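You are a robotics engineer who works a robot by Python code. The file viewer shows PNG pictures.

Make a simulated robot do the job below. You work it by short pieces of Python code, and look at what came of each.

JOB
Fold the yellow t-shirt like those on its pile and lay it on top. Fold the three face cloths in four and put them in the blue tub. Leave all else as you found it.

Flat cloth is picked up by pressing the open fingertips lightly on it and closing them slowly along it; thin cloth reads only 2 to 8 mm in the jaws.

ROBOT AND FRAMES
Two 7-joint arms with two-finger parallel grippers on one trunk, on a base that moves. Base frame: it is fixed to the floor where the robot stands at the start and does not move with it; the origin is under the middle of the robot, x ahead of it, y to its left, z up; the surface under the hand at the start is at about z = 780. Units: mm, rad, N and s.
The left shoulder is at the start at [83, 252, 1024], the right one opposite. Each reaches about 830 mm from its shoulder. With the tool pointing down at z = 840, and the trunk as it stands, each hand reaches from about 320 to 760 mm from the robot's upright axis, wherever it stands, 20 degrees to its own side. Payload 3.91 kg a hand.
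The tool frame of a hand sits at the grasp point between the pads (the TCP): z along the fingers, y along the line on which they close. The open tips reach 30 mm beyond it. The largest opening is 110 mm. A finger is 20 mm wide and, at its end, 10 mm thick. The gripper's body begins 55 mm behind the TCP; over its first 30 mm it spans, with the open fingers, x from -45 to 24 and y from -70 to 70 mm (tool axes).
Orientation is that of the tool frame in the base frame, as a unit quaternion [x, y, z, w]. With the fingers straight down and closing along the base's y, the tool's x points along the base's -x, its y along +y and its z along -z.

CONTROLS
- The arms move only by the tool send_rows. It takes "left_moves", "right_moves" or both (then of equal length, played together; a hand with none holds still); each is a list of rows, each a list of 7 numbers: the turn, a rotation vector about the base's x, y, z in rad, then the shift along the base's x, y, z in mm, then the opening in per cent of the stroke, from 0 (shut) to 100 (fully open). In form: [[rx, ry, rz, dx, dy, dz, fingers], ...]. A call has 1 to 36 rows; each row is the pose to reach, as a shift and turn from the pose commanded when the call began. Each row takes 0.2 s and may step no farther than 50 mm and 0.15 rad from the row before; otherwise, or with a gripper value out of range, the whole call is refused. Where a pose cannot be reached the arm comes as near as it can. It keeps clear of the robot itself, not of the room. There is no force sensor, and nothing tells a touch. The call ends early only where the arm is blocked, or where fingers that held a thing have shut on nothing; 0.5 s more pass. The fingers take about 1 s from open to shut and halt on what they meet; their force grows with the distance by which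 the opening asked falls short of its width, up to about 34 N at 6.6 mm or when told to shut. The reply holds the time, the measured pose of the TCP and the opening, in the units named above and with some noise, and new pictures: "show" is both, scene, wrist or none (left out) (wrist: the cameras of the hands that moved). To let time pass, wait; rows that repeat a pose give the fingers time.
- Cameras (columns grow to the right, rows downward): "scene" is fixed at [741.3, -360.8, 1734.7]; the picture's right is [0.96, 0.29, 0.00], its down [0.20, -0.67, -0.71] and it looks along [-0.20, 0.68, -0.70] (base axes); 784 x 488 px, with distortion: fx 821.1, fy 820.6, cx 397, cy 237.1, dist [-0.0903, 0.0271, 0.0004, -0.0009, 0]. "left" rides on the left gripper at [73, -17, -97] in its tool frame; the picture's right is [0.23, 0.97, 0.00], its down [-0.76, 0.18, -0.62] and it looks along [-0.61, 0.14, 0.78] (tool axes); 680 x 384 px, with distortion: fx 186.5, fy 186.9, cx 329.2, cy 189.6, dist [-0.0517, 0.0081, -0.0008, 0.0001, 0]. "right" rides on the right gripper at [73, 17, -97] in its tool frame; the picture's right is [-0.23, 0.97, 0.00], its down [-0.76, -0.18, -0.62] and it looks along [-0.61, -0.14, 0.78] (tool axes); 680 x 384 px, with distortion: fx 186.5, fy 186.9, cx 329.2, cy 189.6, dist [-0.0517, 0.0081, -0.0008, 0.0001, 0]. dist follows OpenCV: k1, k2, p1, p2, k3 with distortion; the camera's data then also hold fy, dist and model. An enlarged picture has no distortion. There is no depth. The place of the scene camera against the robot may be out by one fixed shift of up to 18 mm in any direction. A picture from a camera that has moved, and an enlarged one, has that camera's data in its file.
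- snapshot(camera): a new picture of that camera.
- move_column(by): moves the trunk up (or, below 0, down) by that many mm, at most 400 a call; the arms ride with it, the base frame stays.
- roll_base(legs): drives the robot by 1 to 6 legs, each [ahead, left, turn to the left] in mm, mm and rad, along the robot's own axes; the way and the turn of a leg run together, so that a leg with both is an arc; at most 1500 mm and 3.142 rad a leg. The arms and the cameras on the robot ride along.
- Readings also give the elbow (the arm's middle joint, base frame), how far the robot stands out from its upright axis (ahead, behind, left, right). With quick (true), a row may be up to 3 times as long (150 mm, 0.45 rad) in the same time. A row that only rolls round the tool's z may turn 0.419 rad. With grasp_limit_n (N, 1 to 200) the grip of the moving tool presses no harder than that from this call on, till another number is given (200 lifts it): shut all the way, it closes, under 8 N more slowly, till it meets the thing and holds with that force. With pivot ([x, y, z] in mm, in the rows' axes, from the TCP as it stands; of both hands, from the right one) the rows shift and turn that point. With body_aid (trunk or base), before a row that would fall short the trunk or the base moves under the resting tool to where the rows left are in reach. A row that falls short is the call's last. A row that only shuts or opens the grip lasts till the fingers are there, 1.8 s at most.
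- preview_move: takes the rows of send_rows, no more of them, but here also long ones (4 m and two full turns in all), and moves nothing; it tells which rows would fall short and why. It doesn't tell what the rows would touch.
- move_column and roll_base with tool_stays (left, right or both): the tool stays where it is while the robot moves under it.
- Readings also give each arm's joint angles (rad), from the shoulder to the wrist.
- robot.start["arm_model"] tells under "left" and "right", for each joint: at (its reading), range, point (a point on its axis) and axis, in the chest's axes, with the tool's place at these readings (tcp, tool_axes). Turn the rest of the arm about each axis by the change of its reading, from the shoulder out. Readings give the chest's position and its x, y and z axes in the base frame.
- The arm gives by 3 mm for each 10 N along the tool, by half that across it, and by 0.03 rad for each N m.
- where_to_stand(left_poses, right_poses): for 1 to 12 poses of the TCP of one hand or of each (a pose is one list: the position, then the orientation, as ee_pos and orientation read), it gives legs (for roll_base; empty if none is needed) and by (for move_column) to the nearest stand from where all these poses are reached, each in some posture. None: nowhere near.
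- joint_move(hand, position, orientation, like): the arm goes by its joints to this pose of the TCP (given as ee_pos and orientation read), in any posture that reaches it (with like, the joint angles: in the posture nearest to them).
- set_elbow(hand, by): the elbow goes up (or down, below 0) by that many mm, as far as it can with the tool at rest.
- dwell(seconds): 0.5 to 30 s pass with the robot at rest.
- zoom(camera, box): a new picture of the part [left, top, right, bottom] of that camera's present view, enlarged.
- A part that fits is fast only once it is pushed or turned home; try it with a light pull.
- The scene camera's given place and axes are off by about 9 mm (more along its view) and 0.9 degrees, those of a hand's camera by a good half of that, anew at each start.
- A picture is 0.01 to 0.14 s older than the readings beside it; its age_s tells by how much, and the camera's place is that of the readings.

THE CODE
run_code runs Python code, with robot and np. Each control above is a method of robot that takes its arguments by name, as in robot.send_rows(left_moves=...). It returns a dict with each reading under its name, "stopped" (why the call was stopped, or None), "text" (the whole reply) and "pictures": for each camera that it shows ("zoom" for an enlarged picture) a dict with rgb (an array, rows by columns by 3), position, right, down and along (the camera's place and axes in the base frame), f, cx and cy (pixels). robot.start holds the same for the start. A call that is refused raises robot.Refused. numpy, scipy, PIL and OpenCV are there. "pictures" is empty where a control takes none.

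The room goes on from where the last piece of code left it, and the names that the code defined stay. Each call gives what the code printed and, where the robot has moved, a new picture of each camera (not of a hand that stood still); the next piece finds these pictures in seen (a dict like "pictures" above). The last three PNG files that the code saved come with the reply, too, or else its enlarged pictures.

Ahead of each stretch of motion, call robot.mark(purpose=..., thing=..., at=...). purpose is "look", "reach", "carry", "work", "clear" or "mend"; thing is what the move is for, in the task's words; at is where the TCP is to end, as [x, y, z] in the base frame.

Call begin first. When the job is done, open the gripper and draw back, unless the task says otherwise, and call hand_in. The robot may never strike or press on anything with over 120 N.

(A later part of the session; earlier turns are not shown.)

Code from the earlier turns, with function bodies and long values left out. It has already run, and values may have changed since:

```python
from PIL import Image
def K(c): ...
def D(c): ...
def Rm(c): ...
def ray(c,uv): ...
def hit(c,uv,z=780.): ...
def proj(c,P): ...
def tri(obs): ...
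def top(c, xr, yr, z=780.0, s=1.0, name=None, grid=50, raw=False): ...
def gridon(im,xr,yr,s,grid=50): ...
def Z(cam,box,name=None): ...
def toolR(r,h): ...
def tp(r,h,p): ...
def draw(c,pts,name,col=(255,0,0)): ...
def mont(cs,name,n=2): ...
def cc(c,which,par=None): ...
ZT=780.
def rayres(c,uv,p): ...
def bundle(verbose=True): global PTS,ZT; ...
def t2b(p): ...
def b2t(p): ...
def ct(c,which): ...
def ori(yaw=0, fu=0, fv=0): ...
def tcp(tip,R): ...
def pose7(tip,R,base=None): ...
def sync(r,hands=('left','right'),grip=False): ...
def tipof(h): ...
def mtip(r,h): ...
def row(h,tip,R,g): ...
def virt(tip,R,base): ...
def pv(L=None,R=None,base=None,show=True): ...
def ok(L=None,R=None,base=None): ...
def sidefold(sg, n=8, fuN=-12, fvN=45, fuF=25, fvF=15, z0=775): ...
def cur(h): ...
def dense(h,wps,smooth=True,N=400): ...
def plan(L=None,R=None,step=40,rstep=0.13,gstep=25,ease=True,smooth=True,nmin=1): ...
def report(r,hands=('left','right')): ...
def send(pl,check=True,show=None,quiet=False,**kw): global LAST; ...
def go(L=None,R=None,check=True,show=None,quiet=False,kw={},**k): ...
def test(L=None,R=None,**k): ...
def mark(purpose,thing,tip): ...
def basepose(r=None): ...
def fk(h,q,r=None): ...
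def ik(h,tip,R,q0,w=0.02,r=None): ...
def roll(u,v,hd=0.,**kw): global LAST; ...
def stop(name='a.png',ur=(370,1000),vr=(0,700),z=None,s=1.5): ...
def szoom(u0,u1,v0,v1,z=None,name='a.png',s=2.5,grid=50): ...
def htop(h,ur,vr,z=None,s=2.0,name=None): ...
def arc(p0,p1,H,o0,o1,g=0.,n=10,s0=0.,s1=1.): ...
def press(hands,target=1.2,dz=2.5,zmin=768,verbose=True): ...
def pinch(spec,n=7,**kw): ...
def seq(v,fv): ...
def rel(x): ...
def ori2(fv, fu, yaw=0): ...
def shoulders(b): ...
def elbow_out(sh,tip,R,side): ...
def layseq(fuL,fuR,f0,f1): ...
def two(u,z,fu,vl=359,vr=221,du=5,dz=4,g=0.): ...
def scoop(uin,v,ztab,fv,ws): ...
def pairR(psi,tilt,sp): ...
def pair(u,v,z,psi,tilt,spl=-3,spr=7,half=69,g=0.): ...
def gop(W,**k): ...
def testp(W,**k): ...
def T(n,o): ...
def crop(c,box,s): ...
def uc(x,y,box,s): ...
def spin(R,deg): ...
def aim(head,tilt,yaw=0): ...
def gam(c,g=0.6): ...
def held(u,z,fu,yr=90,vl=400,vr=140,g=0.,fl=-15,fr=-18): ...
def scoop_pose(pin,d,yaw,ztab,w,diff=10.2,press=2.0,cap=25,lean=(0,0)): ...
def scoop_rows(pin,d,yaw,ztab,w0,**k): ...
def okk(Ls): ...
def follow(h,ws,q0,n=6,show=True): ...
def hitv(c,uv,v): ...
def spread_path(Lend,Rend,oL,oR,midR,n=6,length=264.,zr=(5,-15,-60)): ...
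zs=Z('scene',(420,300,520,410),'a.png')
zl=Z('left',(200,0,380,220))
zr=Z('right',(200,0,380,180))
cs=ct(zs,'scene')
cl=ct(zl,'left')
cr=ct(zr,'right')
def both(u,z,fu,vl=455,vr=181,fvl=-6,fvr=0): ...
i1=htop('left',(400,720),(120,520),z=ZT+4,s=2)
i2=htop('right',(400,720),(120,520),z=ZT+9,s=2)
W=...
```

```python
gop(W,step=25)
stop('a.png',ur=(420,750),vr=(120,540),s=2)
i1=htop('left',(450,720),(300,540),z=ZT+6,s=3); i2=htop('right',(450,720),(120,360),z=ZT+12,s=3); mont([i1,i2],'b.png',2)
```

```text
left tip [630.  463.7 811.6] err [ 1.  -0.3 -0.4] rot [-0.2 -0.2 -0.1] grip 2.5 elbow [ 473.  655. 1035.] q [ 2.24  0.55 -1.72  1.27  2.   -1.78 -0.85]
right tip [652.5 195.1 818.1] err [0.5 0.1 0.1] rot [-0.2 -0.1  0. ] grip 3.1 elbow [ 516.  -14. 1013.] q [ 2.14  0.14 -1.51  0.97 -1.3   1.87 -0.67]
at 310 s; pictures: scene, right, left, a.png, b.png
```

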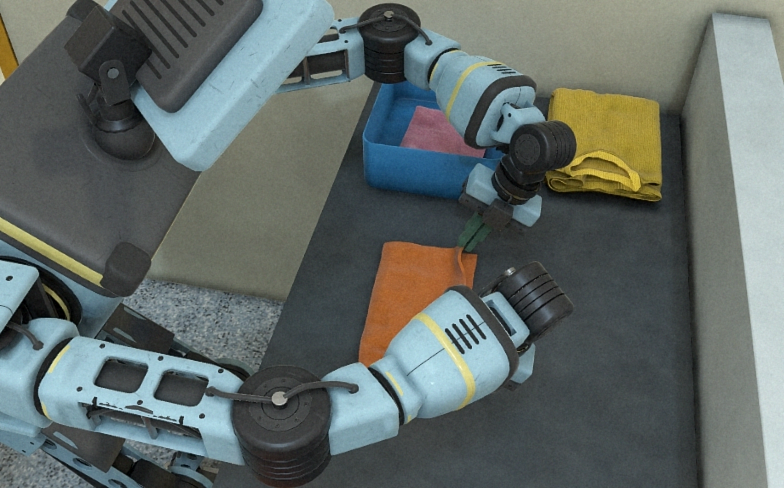

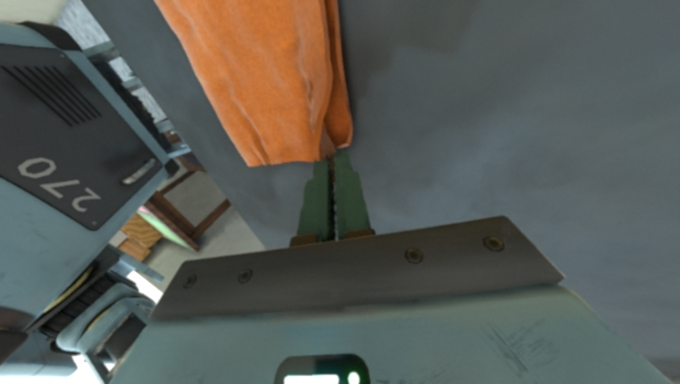

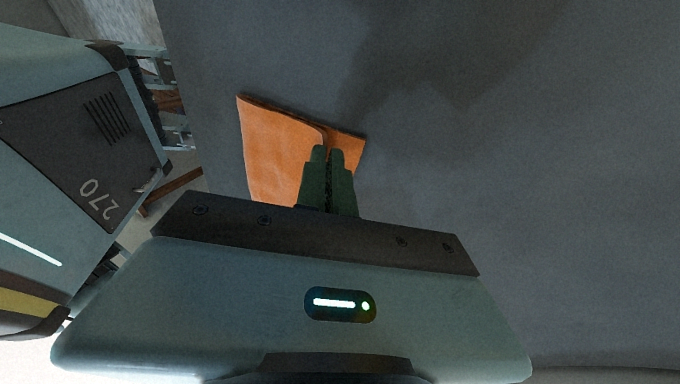

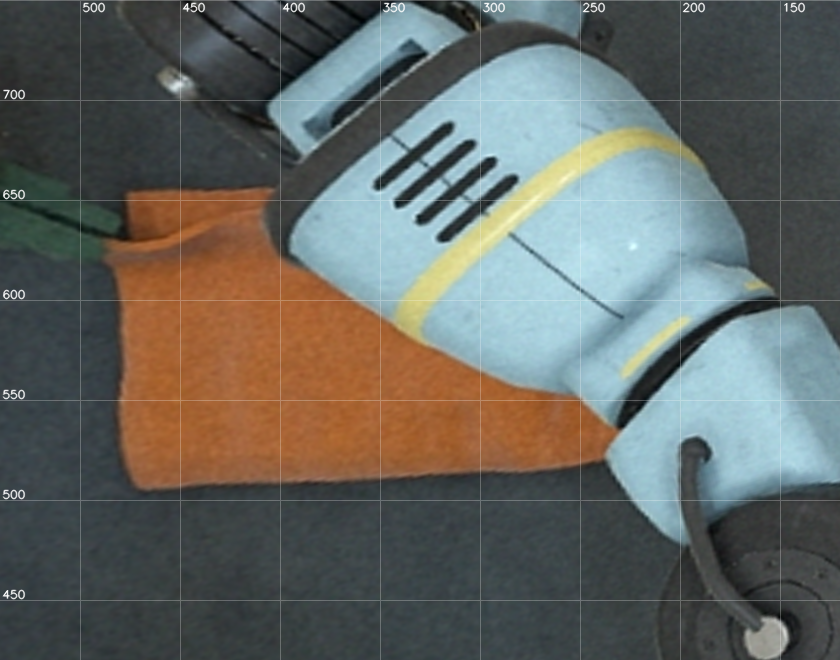

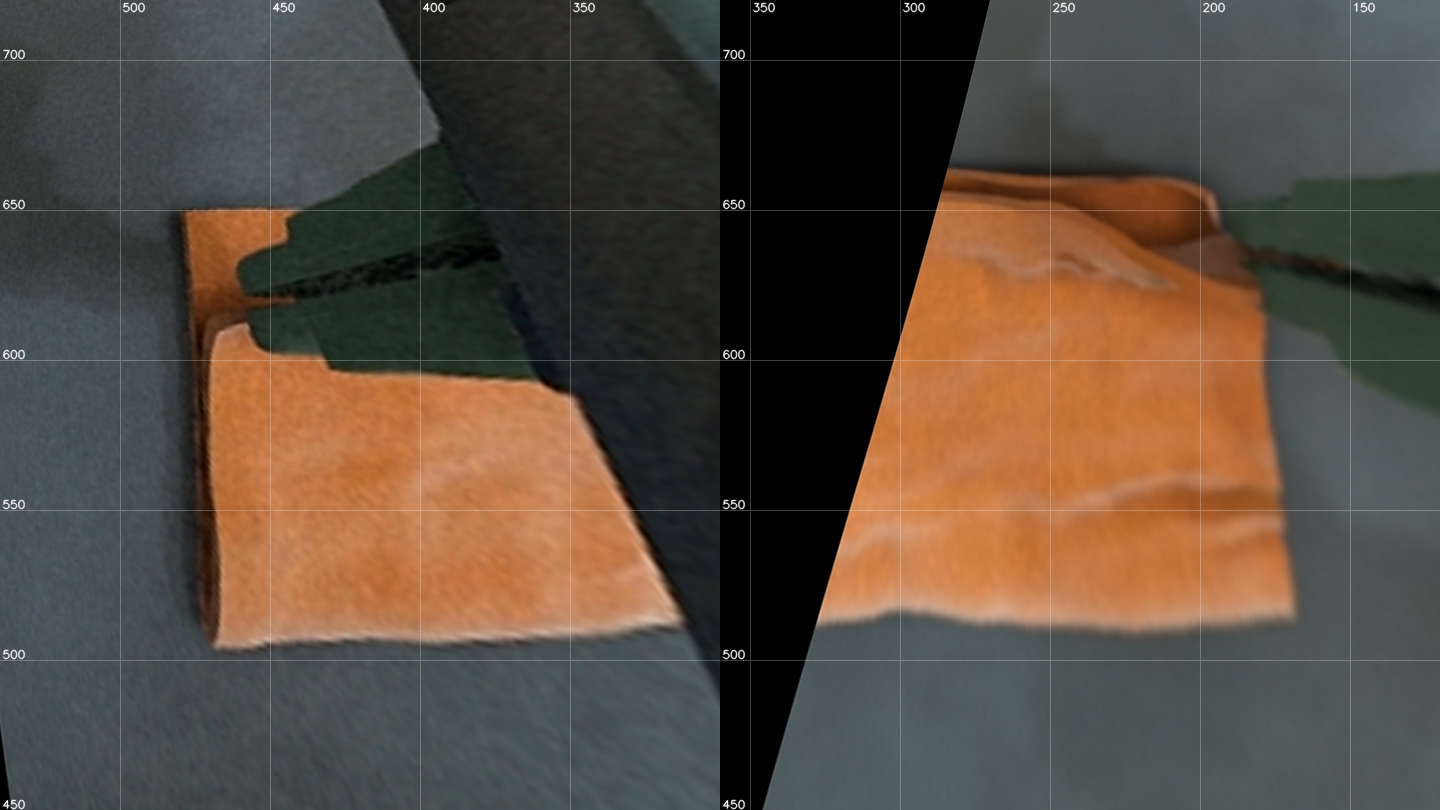

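```python
gop([(((628,464,801),ori(-90,-28,-4),0.),((649,195,807),ori(270,-25,0),0.))],step=15)
mark('clear','orange face cloth',(672,464,835))
def pr(du,dz,f,g): return ((np.array([628+du,464,801+dz]),ori(-90,-28+f,-4),g),(np.array([649+du,195,807+dz]),ori(270,-25+f,0),g))
w=[pr(4,1,2,20.),pr(10,2,5,34.),pr(20,2,10,36.),pr(34,4,16,36.),pr(44,14,21,36.),pr(46,34,25,40.)]
send({'left':[x[0] for x in w],'right':[x[1] for x in w]})
i1=htop('left',(450,720),(300,540),z=ZT+9,s=3); i2=htop('right',(450,720),(120,360),z=ZT+14,s=3); mont([i1,i2],'b.png',2)
```

```text
left tip [628.7 464.  801.1] err [ 0.7 -0.   0.1] rot [-0. -0.  0.] grip 2.5 elbow [ 476.  649. 1027.] q [ 2.21  0.53 -1.72  1.23  2.01 -1.79 -0.87]
right tip [649.2 194.9 807.4] err [ 0.2 -0.1  0.4] rot [ 0.1 -0.1  0. ] grip 3.1 elbow [ 515.  -15. 1006.] q [ 2.12  0.14 -1.52  0.97 -1.3   1.86 -0.68]
left tip [674.4 463.7 834.6] err [ 0.4 -0.3 -0.4] rot [-0.2 -0.1 -0. ] grip 39.6 elbow [ 454.  684. 1062.] q [ 2.34  0.65 -1.72  1.49  1.79 -1.51 -0.76]
right tip [695.2 194.8 840.6] err [ 0.2 -0.2 -0.4] rot [0.  0.2 0.1] grip 40.6 elbow [ 512.  -52. 1040.] q [ 2.23  0.25 -1.53  1.27 -1.54  1.64 -0.55]
at 313 s; pictures: scene, right, left, b.png
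```

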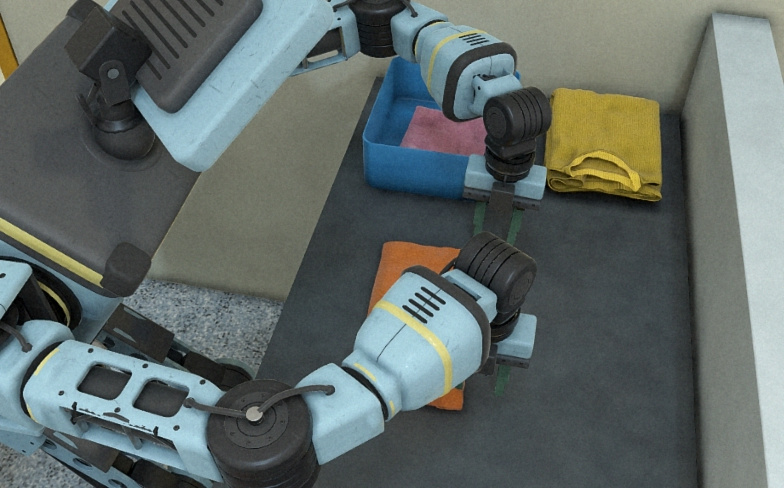

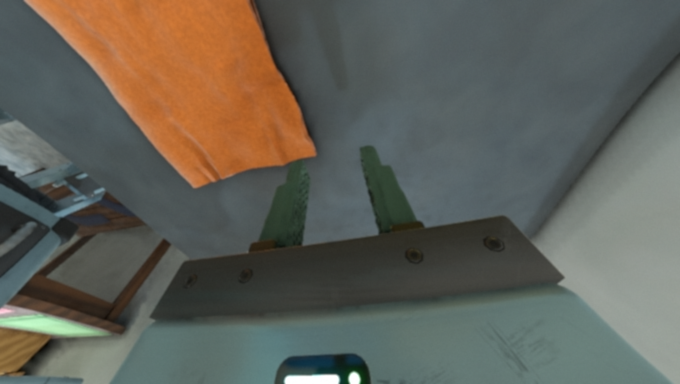

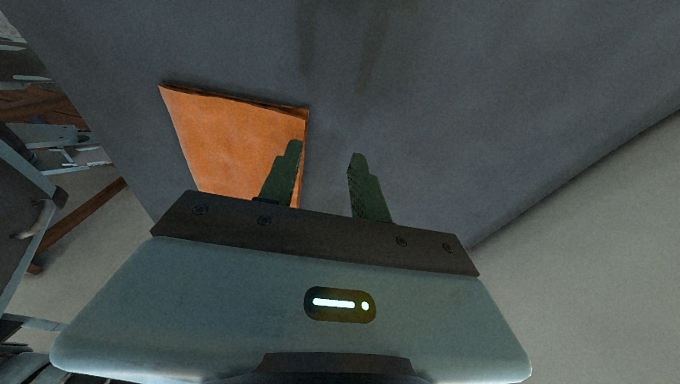

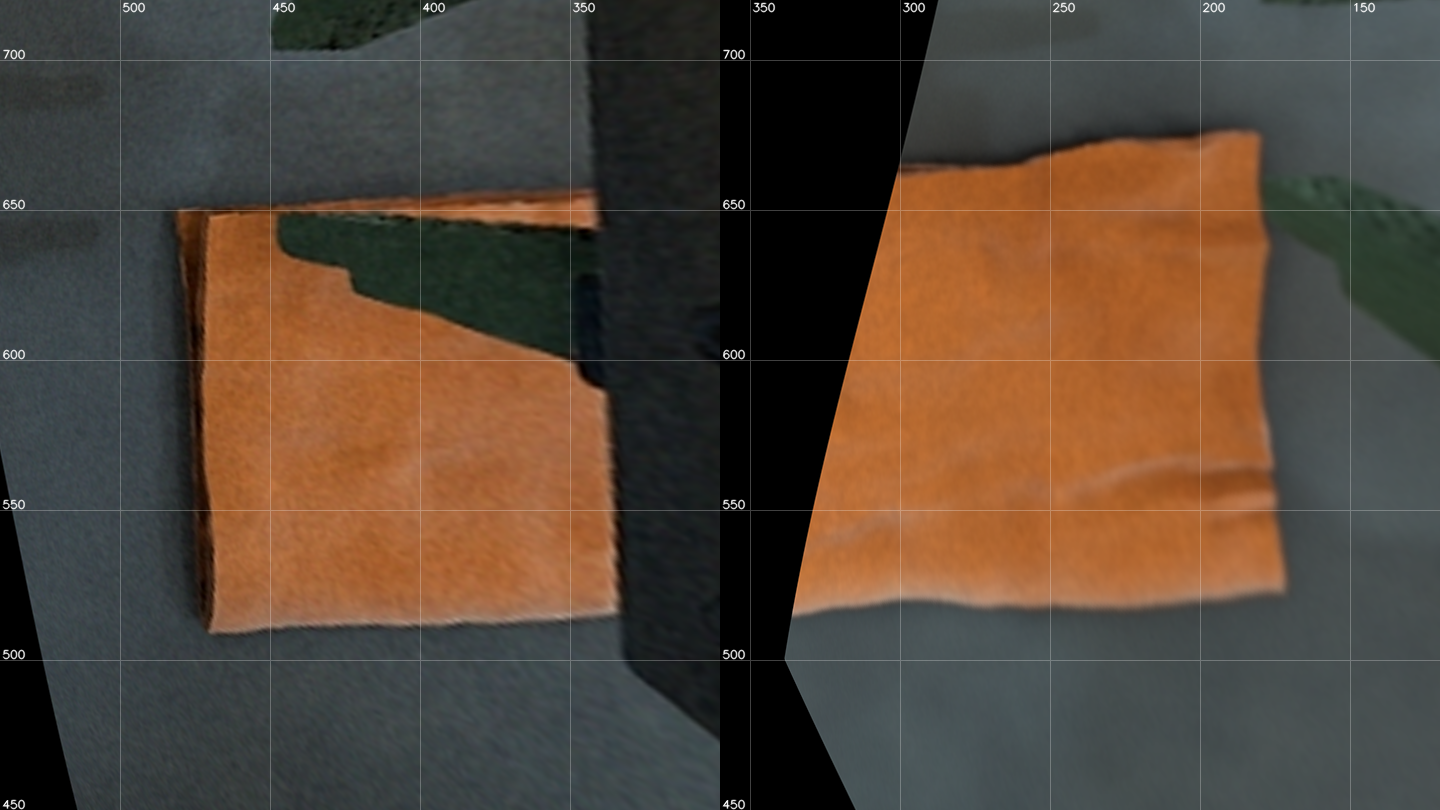

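```python
dL=np.array([0.0,-1.0]); pinL=np.array([588,434.])
a=scoop_pose(pinL,dL,0,779,58,diff=10.2,cap=28); print(a[0])
mark('reach','orange face cloth',a[0])
go(L=[((655,466,850),ori(-65,0,-5),46.),((610,466,842),ori(-22,0,-8),55.),(a[0]+[0,0,30],a[1],58.)],
   R=[((692,140,890),ori(270,2,0),42.),((680,-30,925),ori(270,6,-4),44.),((670,-165,920),ori(270,8,-8),45.)],step=42,rstep=0.145)
stop('a.png',ur=(420,750),vr=(120,540),z=ZT+8,s=2)
i1=htop('left',(450,720),(300,540),z=ZT+6,s=3); i2=htop('right',(550,820),(-460,-150),z=ZT+14,s=3); mont([i1,i2],'b.png',2)
```

```text
[588.         462.61738526 782.5047619 ]
left tip [588.  462.3 812.6] err [ 0.  -0.3  0.1] rot [-0.1 -0.1  0.1] grip 57.6 elbow [ 404.  744. 1064.] q [ 2.4   0.88 -1.82  1.94  1.76 -1.31  1.01]
right tip [ 670.1 -165.2  919.5] err [ 0.1 -0.2 -0.5] rot [ 0.2  0.2 -0.1] grip 43.6 elbow [ 373. -272. 1062.] q [ 2.39  1.04 -1.52  1.59 -1.65  1.76 -1.04]
at 316 s; pictures: scene, right, left, a.png, b.png
```

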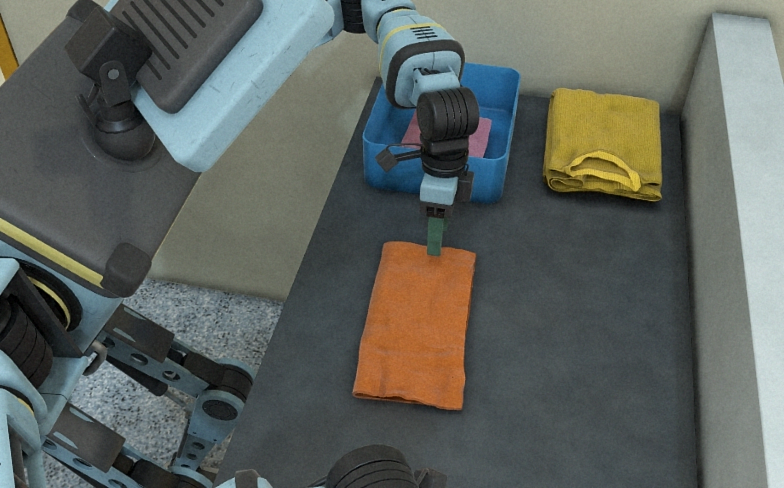

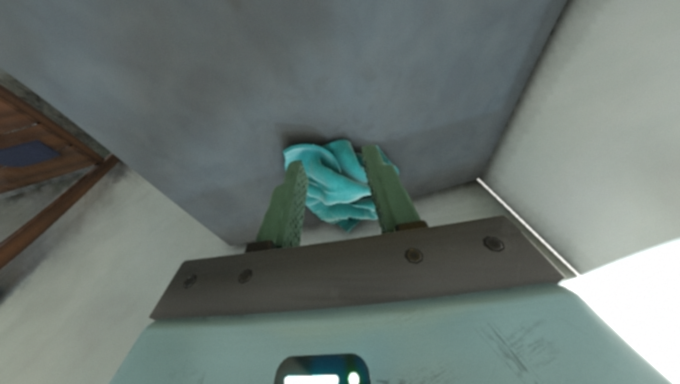

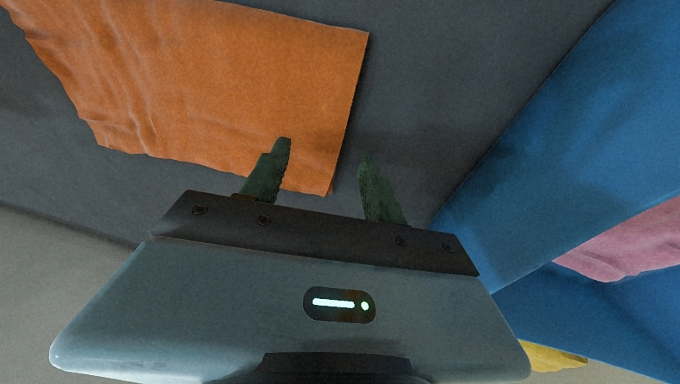

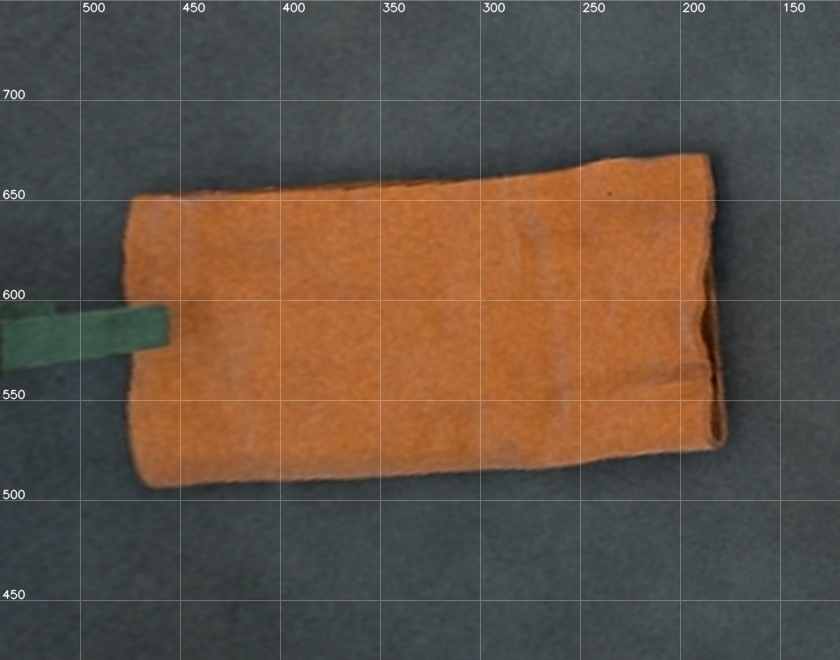

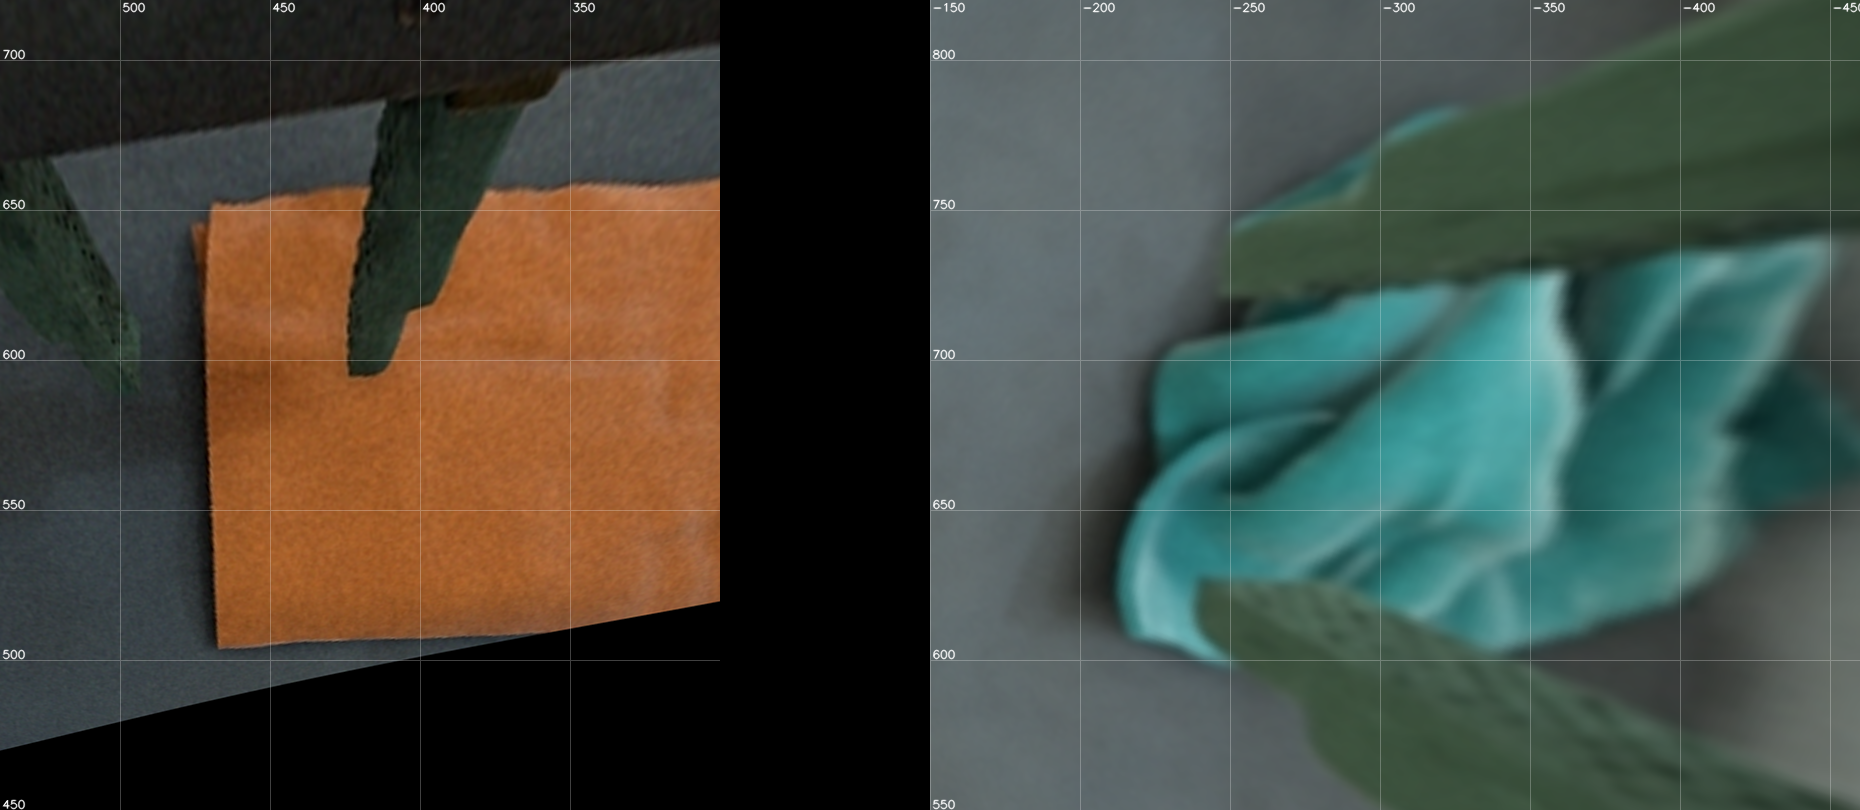

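```python
go(L=[(a[0],a[1],58.)],step=20)
rows=scoop_rows(pinL,dL,0,778.5,58,diff=10.2,cap=28)
rows=[(p_+[0,0,max(0,781.5-p_[2])],o_,g_) for p_,o_,g_ in rows]
send({'left':rows},check=False)
z=Z('left',(220,10,440,220)); Image.fromarray(gam(z,0.7)['rgb']).save('a.png')
```

```text
left tip [588.5 462.6 783.3] err [ 0.5 -0.1  0.8] rot [-0.1 -0.  -0. ] grip 57.6 elbow [ 407.  742. 1050.] q [ 2.34  0.88 -1.84  1.94  1.71 -1.26  1.01]
left tip [588.8 438.3 783.2] err [ 0.8 -0.6  1.7] rot [-0.3 -0.1  0. ] grip 6.8 elbow [ 381.  766. 1024.] q [ 2.2   0.98 -1.75  1.92  1.87 -1.04  0.8 ]
at 324 s; pictures: scene, left, a.png
```

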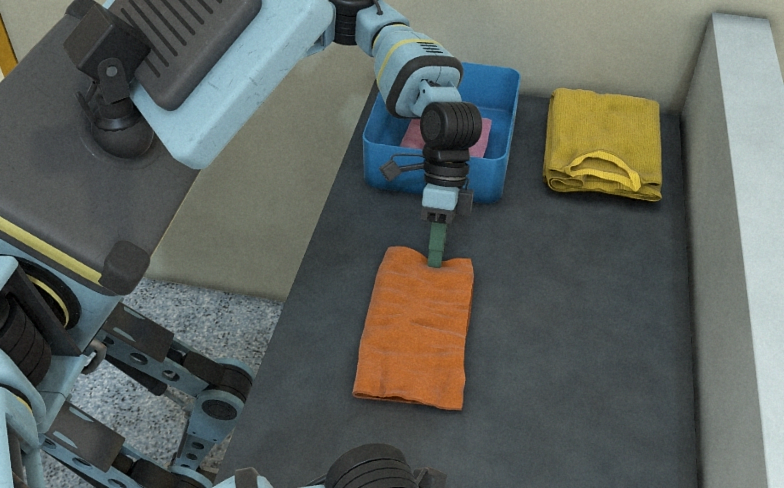

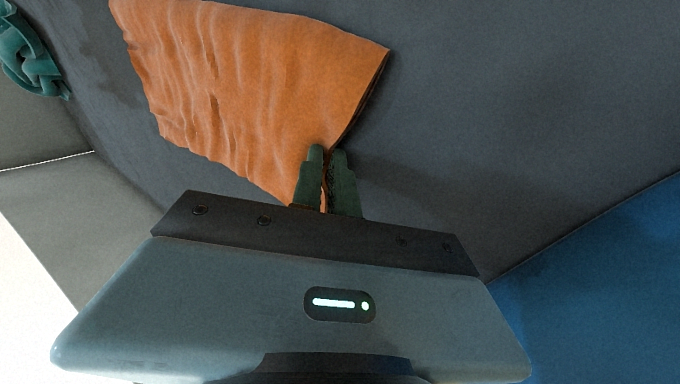

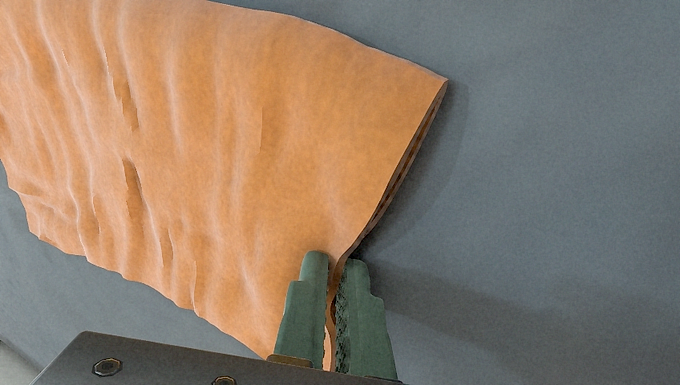

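```python
mark('work','orange face cloth',(607,206,805))
W=[((591,424,848),ori(0,0,-16),0.),((596,355,896),ori(1,0,-2),0.),((602,278,884),ori(1,0,12),0.),((606,226,842),ori(2,0,19),0.),((607,209,814),ori(2,0,20),0.)]
go(L=W,step=26)
i3=stop(None,ur=(450,750),vr=(100,400),z=ZT+12,s=2.5)
i1=htop('left',(450,750),(100,400),z=ZT+12,s=2.5); mont([i1,i3],'a.png',2)
zs=Z('scene',(330,300,490,430),'b.png')
```

```text
left tip [607.5 208.  813.9] err [ 0.5 -1.  -0.1] rot [-0.3 -0.2 -0. ] grip 3.6 elbow [ 491.  413. 1085.] q [ 2.4  -0.2  -1.9   1.17  1.83 -1.66  1.32]
at 327 s; pictures: scene, left, a.png, b.png
```

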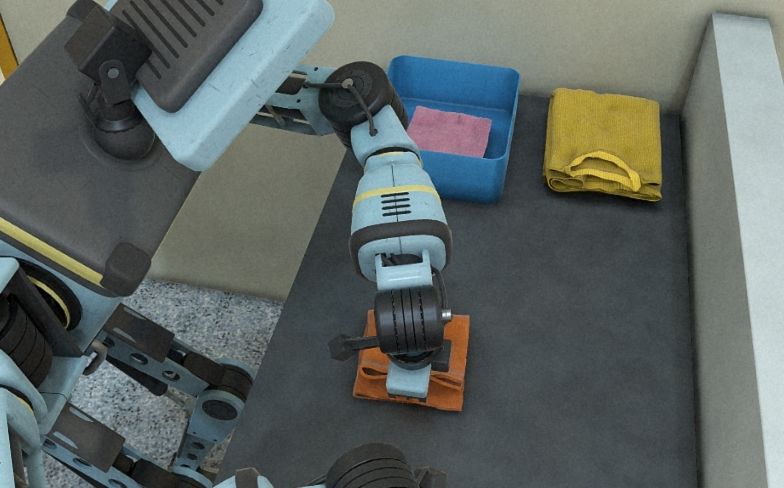

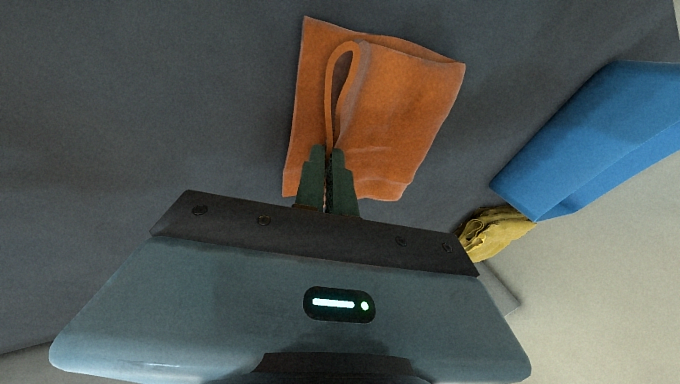

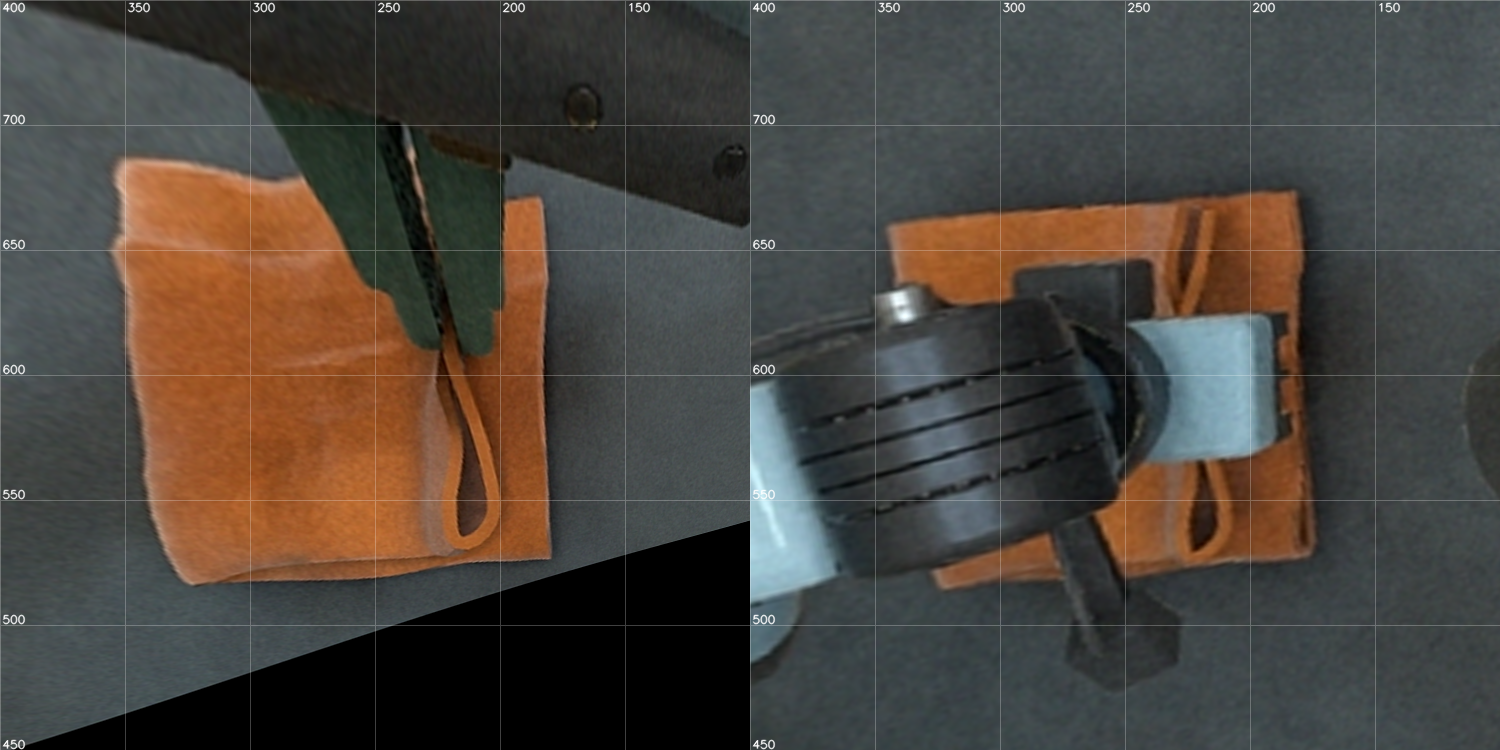

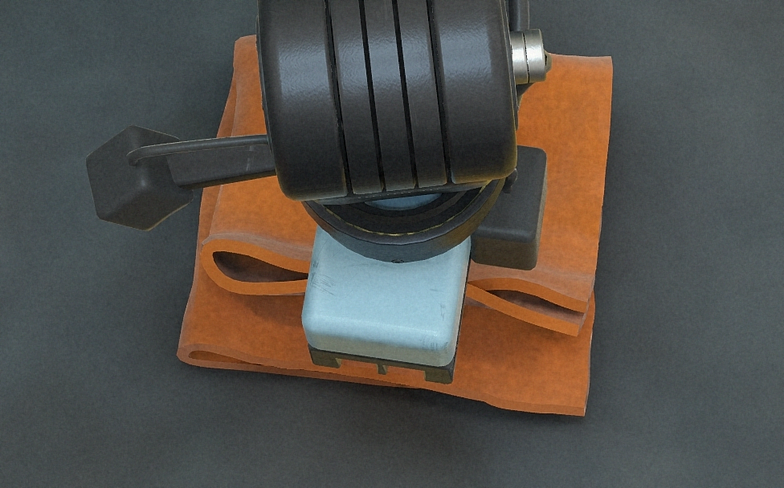

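```python
go(L=[((607,203,806),ori(2,0,18),0.)],step=12)
mark('clear','orange face cloth',(608,172,840))
w=[((607,199,806),ori(2,0,17),22.),((607,191,807),ori(2,0,14),40.),((608,181,807),ori(2,0,11),46.),((608,170,810),ori(2,0,8),46.),((608,166,822),ori(2,0,6),48.),((608,172,845),ori(2,0,5),52.)]
send({'left':[(np.array(a_,float),b_,c_) for a_,b_,c_ in w]})
i3=stop(None,ur=(450,750),vr=(100,400),z=ZT+20,s=2.5)
i1=htop('left',(450,750),(100,400),z=ZT+20,s=2.5); mont([i1,i3],'a.png',2)
```

```text
left tip [607.3 202.9 806.5] err [ 0.3 -0.1  0.5] rot [ 0.1 -0.1 -0. ] grip 3.6 elbow [ 493.  414. 1080.] q [ 2.39 -0.19 -1.89  1.17  1.82 -1.63  1.32]
left tip [608.6 171.3 845.3] err [ 0.6 -0.7  0.3] rot [ 0.2 -0.1 -0.1] grip 51.7 elbow [ 496.  438. 1091.] q [ 2.41 -0.12 -1.76  1.23  1.83 -1.54  1.33]
at 329 s; pictures: scene, left, a.png
```

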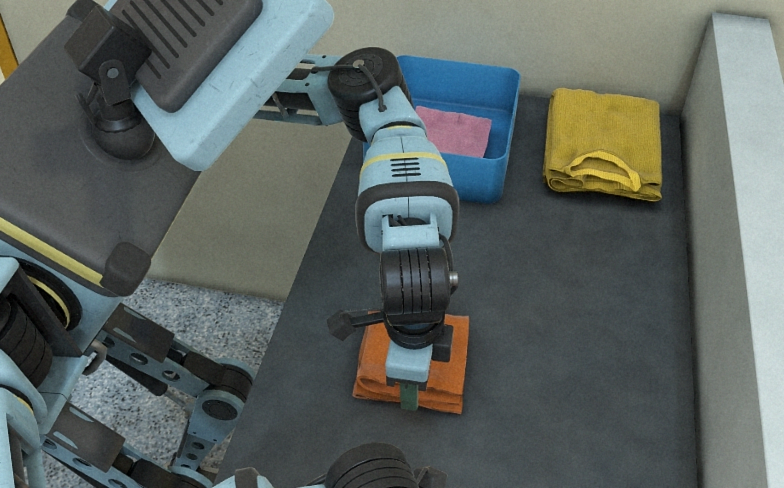

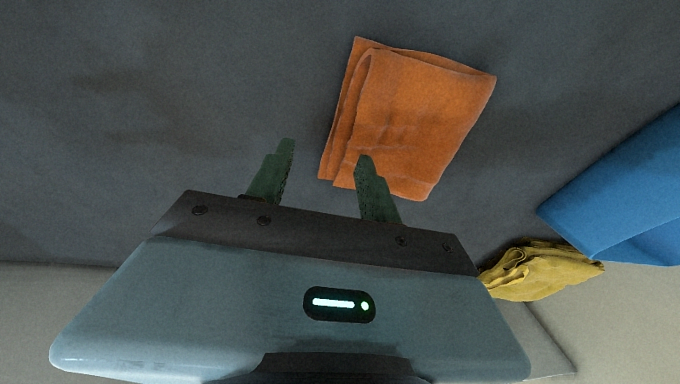

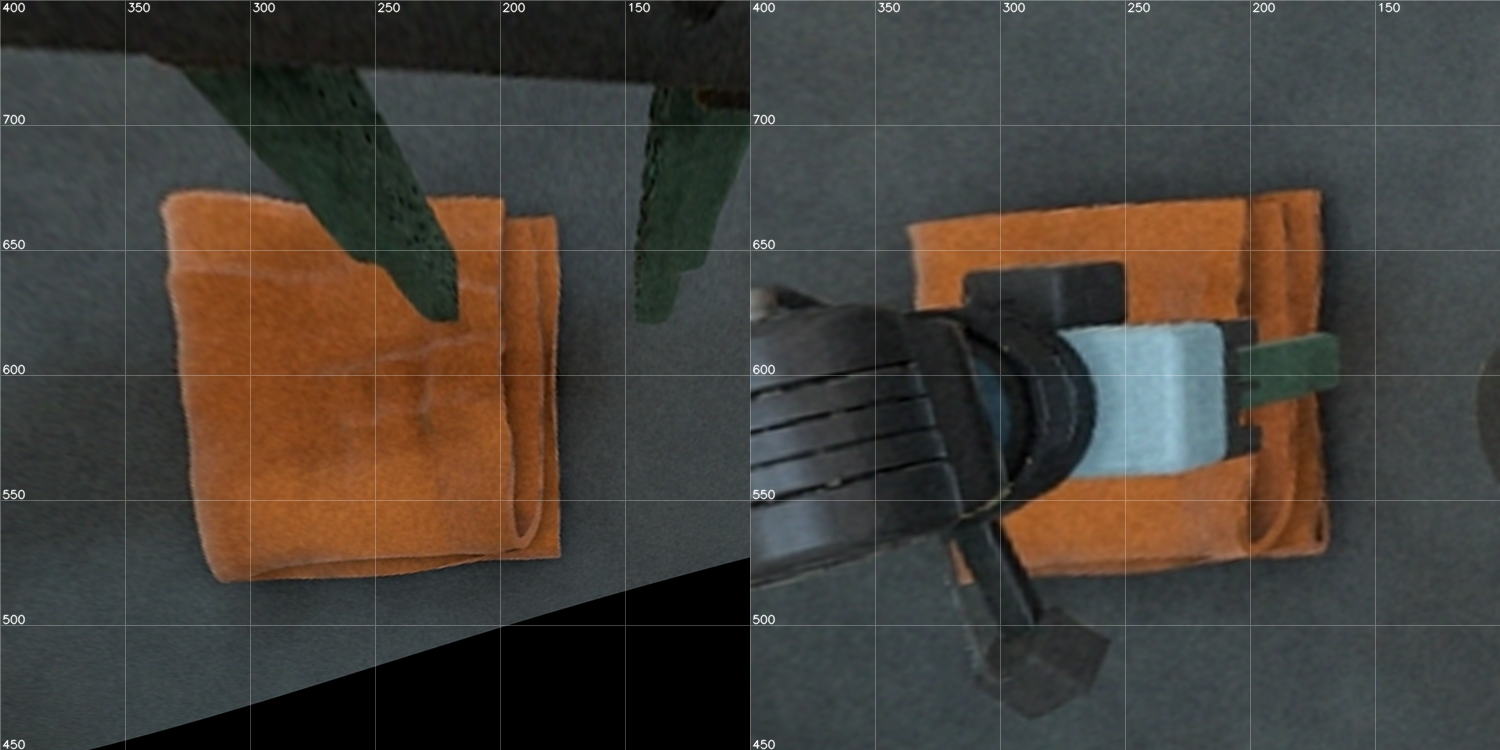

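```python
dn=np.array([0.09,-0.996]); pinL=np.array([592,326.])+44*dn
a=scoop_pose(pinL,dn,5,779,64,diff=17,cap=38); print(a[0])
mark('reach','orange face cloth',a[0])
go(L=[((602,235,852),ori(4,0,-5),60.),((594,305,835),ori(5,1,-13),64.),(a[0]+[0,0,14],a[1],64.),(a[0],a[1],64.)],step=28)
z=Z('left',(180,10,440,220)); Image.fromarray(gam(z,0.7)['rgb']).save('a.png')
```

```text
[593.16894042 313.06372598 786.11594203]
left tip [593.7 312.8 787.5] err [ 0.5 -0.3  1.3] rot [-0.3 -0.1 -0. ] grip 63.4 elbow [ 474.  651. 1047.] q [ 2.28  0.54 -1.76  1.84  1.67 -1.16  1.36]
at 332 s; pictures: scene, left, a.png
```

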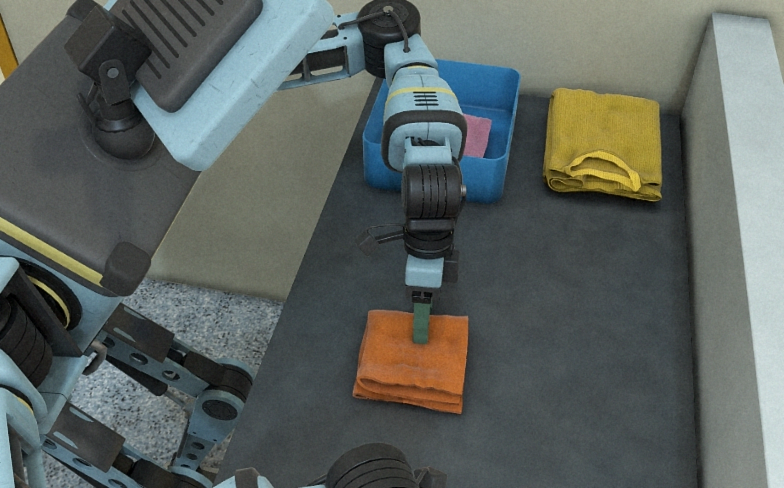

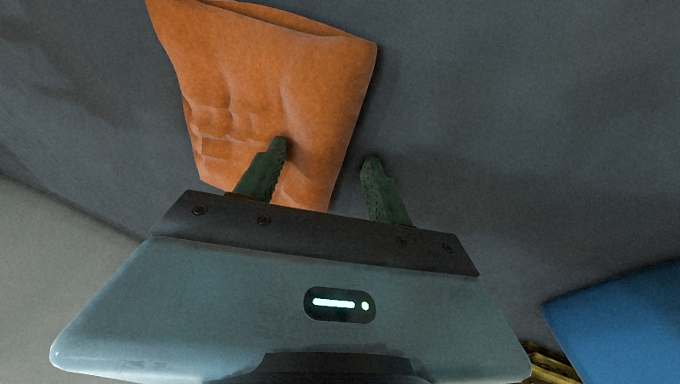

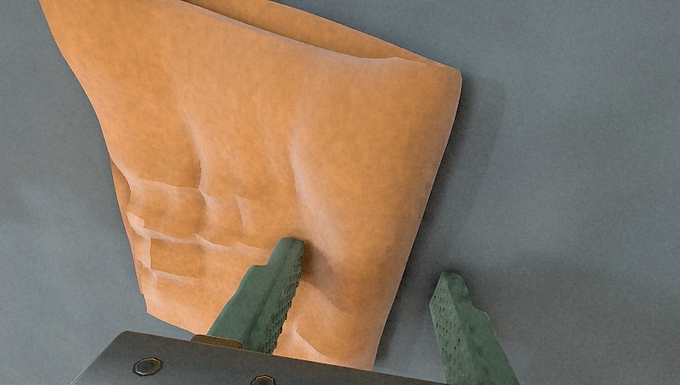

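```python
rows=scoop_rows(pinL,dn,5,779,64,diff=17,cap=38)
rows=[(p_+[0,0,max(0,785.5-p_[2])],o_,g_) for p_,o_,g_ in rows]
send({'left':rows},check=False)
z=Z('left',(180,10,440,220)); Image.fromarray(gam(z,0.7)['rgb']).save('a.png')
```

```text
left tip [595.8 287.1 787.1] err [0.3 0.6 1.6] rot [0.  0.2 0. ] grip 12.7 elbow [448. 696. 997.] q [ 2.1   0.7  -1.66  1.9   1.7  -0.83  1.19]
at 335 s; pictures: scene, left, a.png
```

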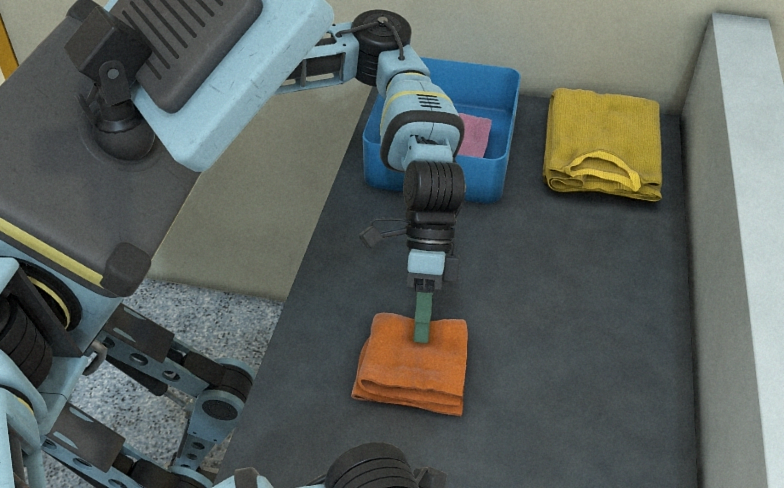

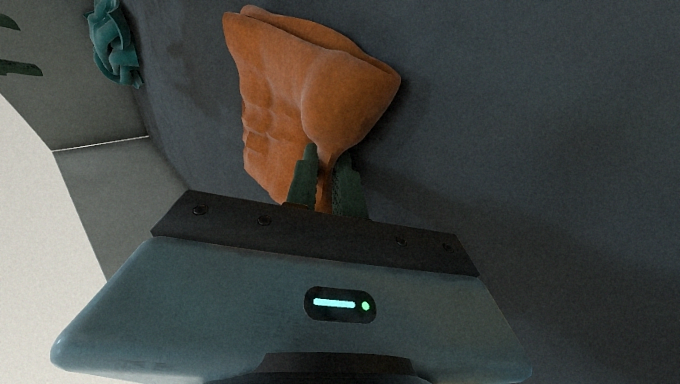

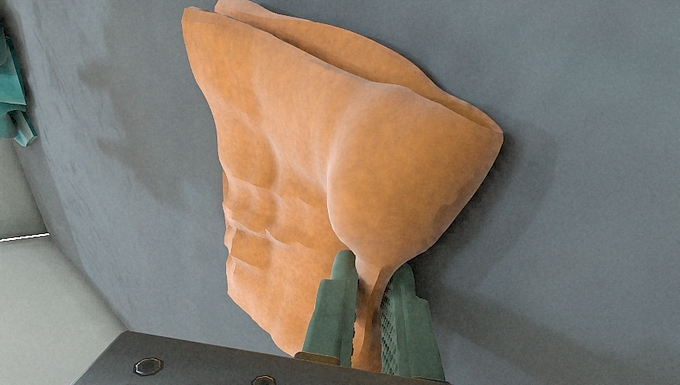

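```python
mark('carry','orange face cloth',(562,766,832))
W=[((592,335,835),ori(4,2,-34),0.),((580,430,900),ori(3,1,-28),0.),((566,530,938),ori(2,0,-22),0.),((560,600,928),ori(1,0,-19),0.),((560,652,898),ori(1,0,-17),0.)]
go(L=W,step=30)
Z('scene',(350,30,540,230),'a.png')
```

```text
left tip [560.6 652.1 897.9] err [ 0.6  0.1 -0.1] rot [-0.4 -0.  -0.1] grip 11.6 elbow [ 276.  820. 1044.] q [ 2.38  1.34 -1.56  1.78  1.94 -1.63  0.5 ]
at 338 s; pictures: scene, left, a.png
```

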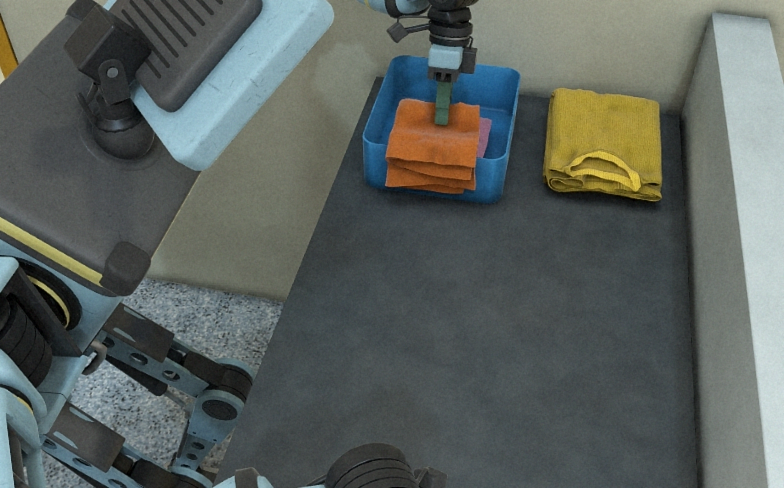

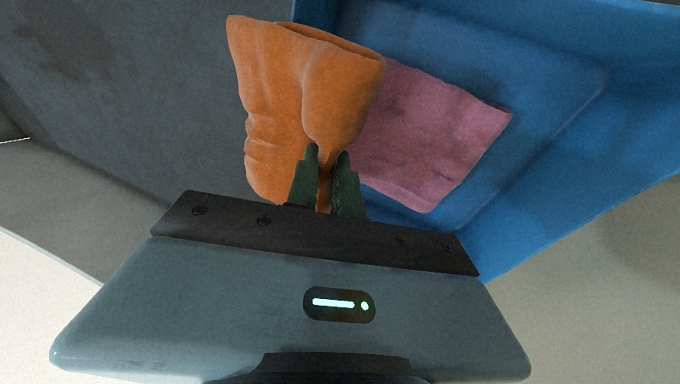

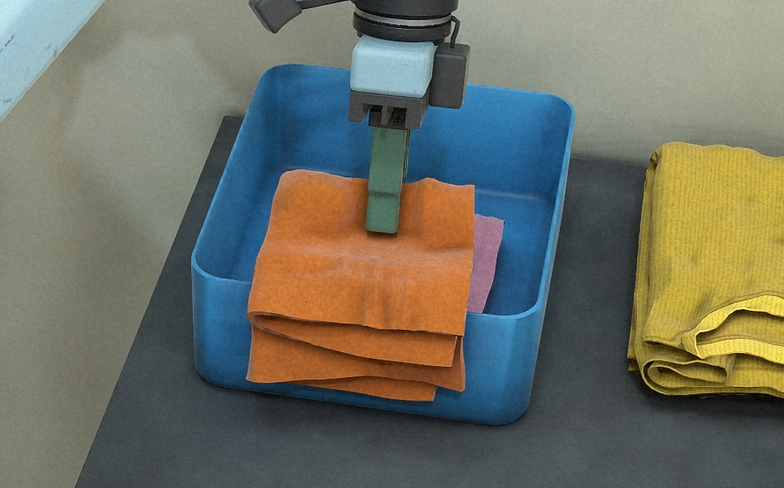

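```python
W3=[((561,700,872),ori(1,0,-10),0.),((562,738,850),ori(1,0,-3),0.),((563,766,833),ori(1,0,4),0.)]
go(L=W3,step=20)
Z('scene',(350,30,540,230),'a.png')
i2=htop('left',(420,700),(560,900),z=ZT+40,s=2.5,name='b.png')
```

```text
left tip [564.2 765.6 832.3] err [ 1.2 -0.4 -0.7] rot [ 0.  -0.3 -0. ] grip 11.4 elbow [ 265.  825. 1031.] q [ 2.28  1.38 -1.61  1.73  1.53 -1.66  0.35]
at 342 s; pictures: scene, left, a.png, b.png
```

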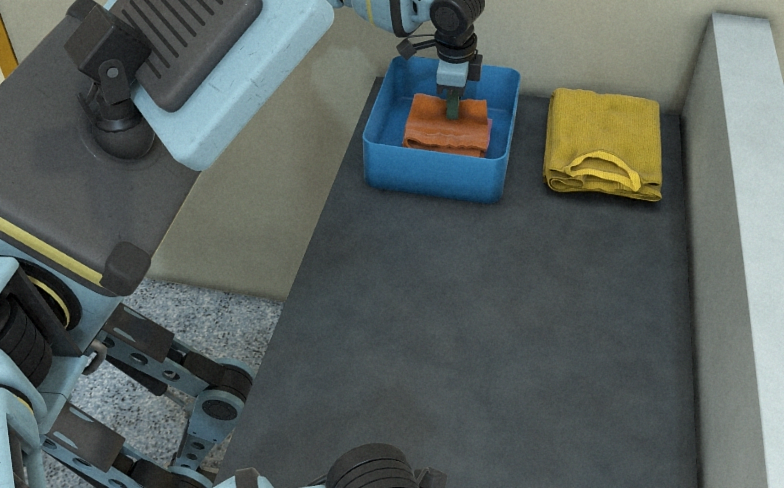

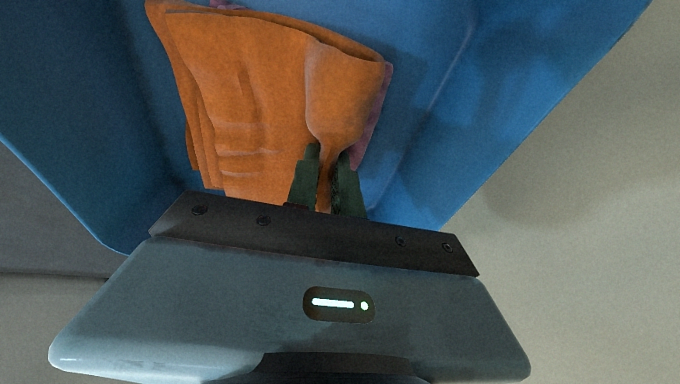

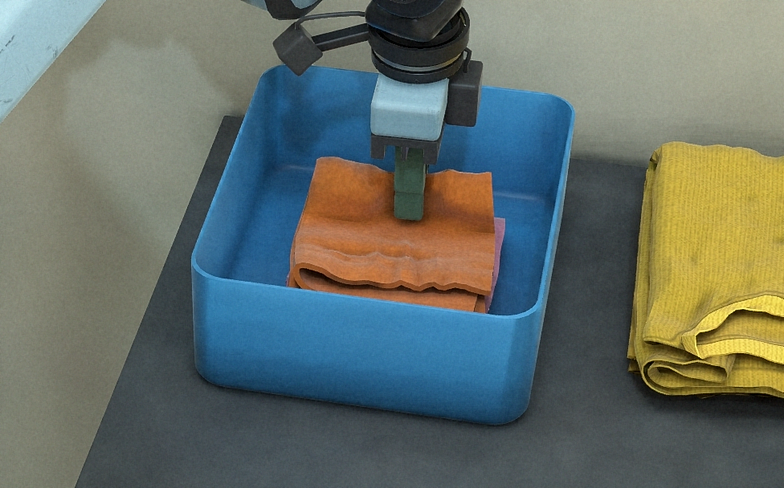

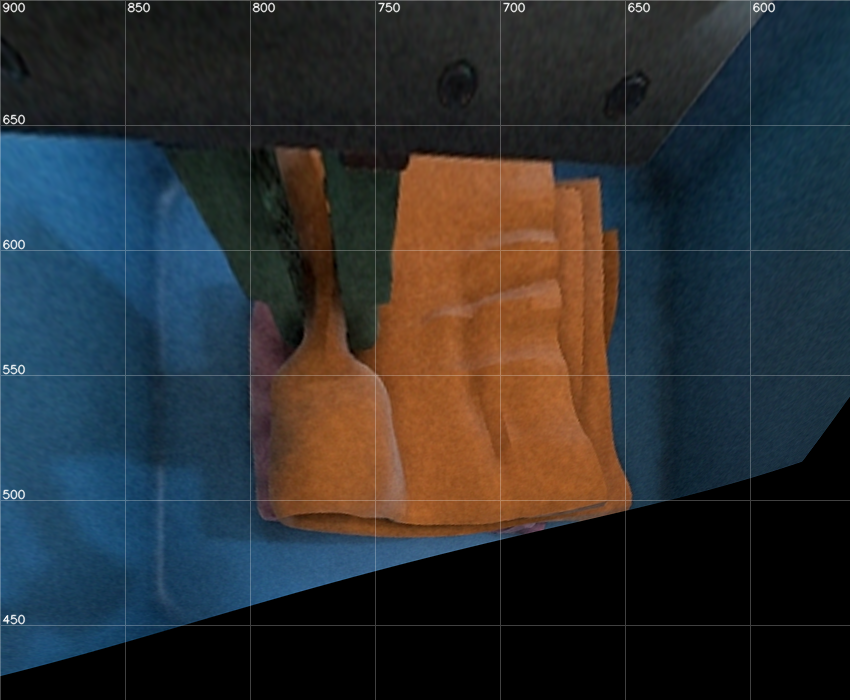

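```python
mark('clear','orange face cloth',(563,775,900))
w=[((563,765,829),ori(1,0,4),20.),((563,764,827),ori(1,0,3),34.),((563,765,827),ori(1,0,2),50.),((563,772,827),ori(1,0,2),68.),((563,778,829),ori(1,0,2),80.)]
send({'left':[(np.array(a_,float),b_,c_) for a_,b_,c_ in w]})
Z('scene',(350,30,540,230),'a.png')
i2=htop('left',(420,700),(560,900),z=ZT+40,s=2.5,name='b.png')
```

```text
left tip [563.3 777.5 828.7] err [ 0.3 -0.5 -0.3] rot [-0.3 -0.1  0.1] grip 80.3 elbow [ 260.  825. 1029.] q [ 2.26  1.39 -1.6   1.68  1.56 -1.64  0.29]
at 343 s; pictures: scene, left, a.png, b.png
```

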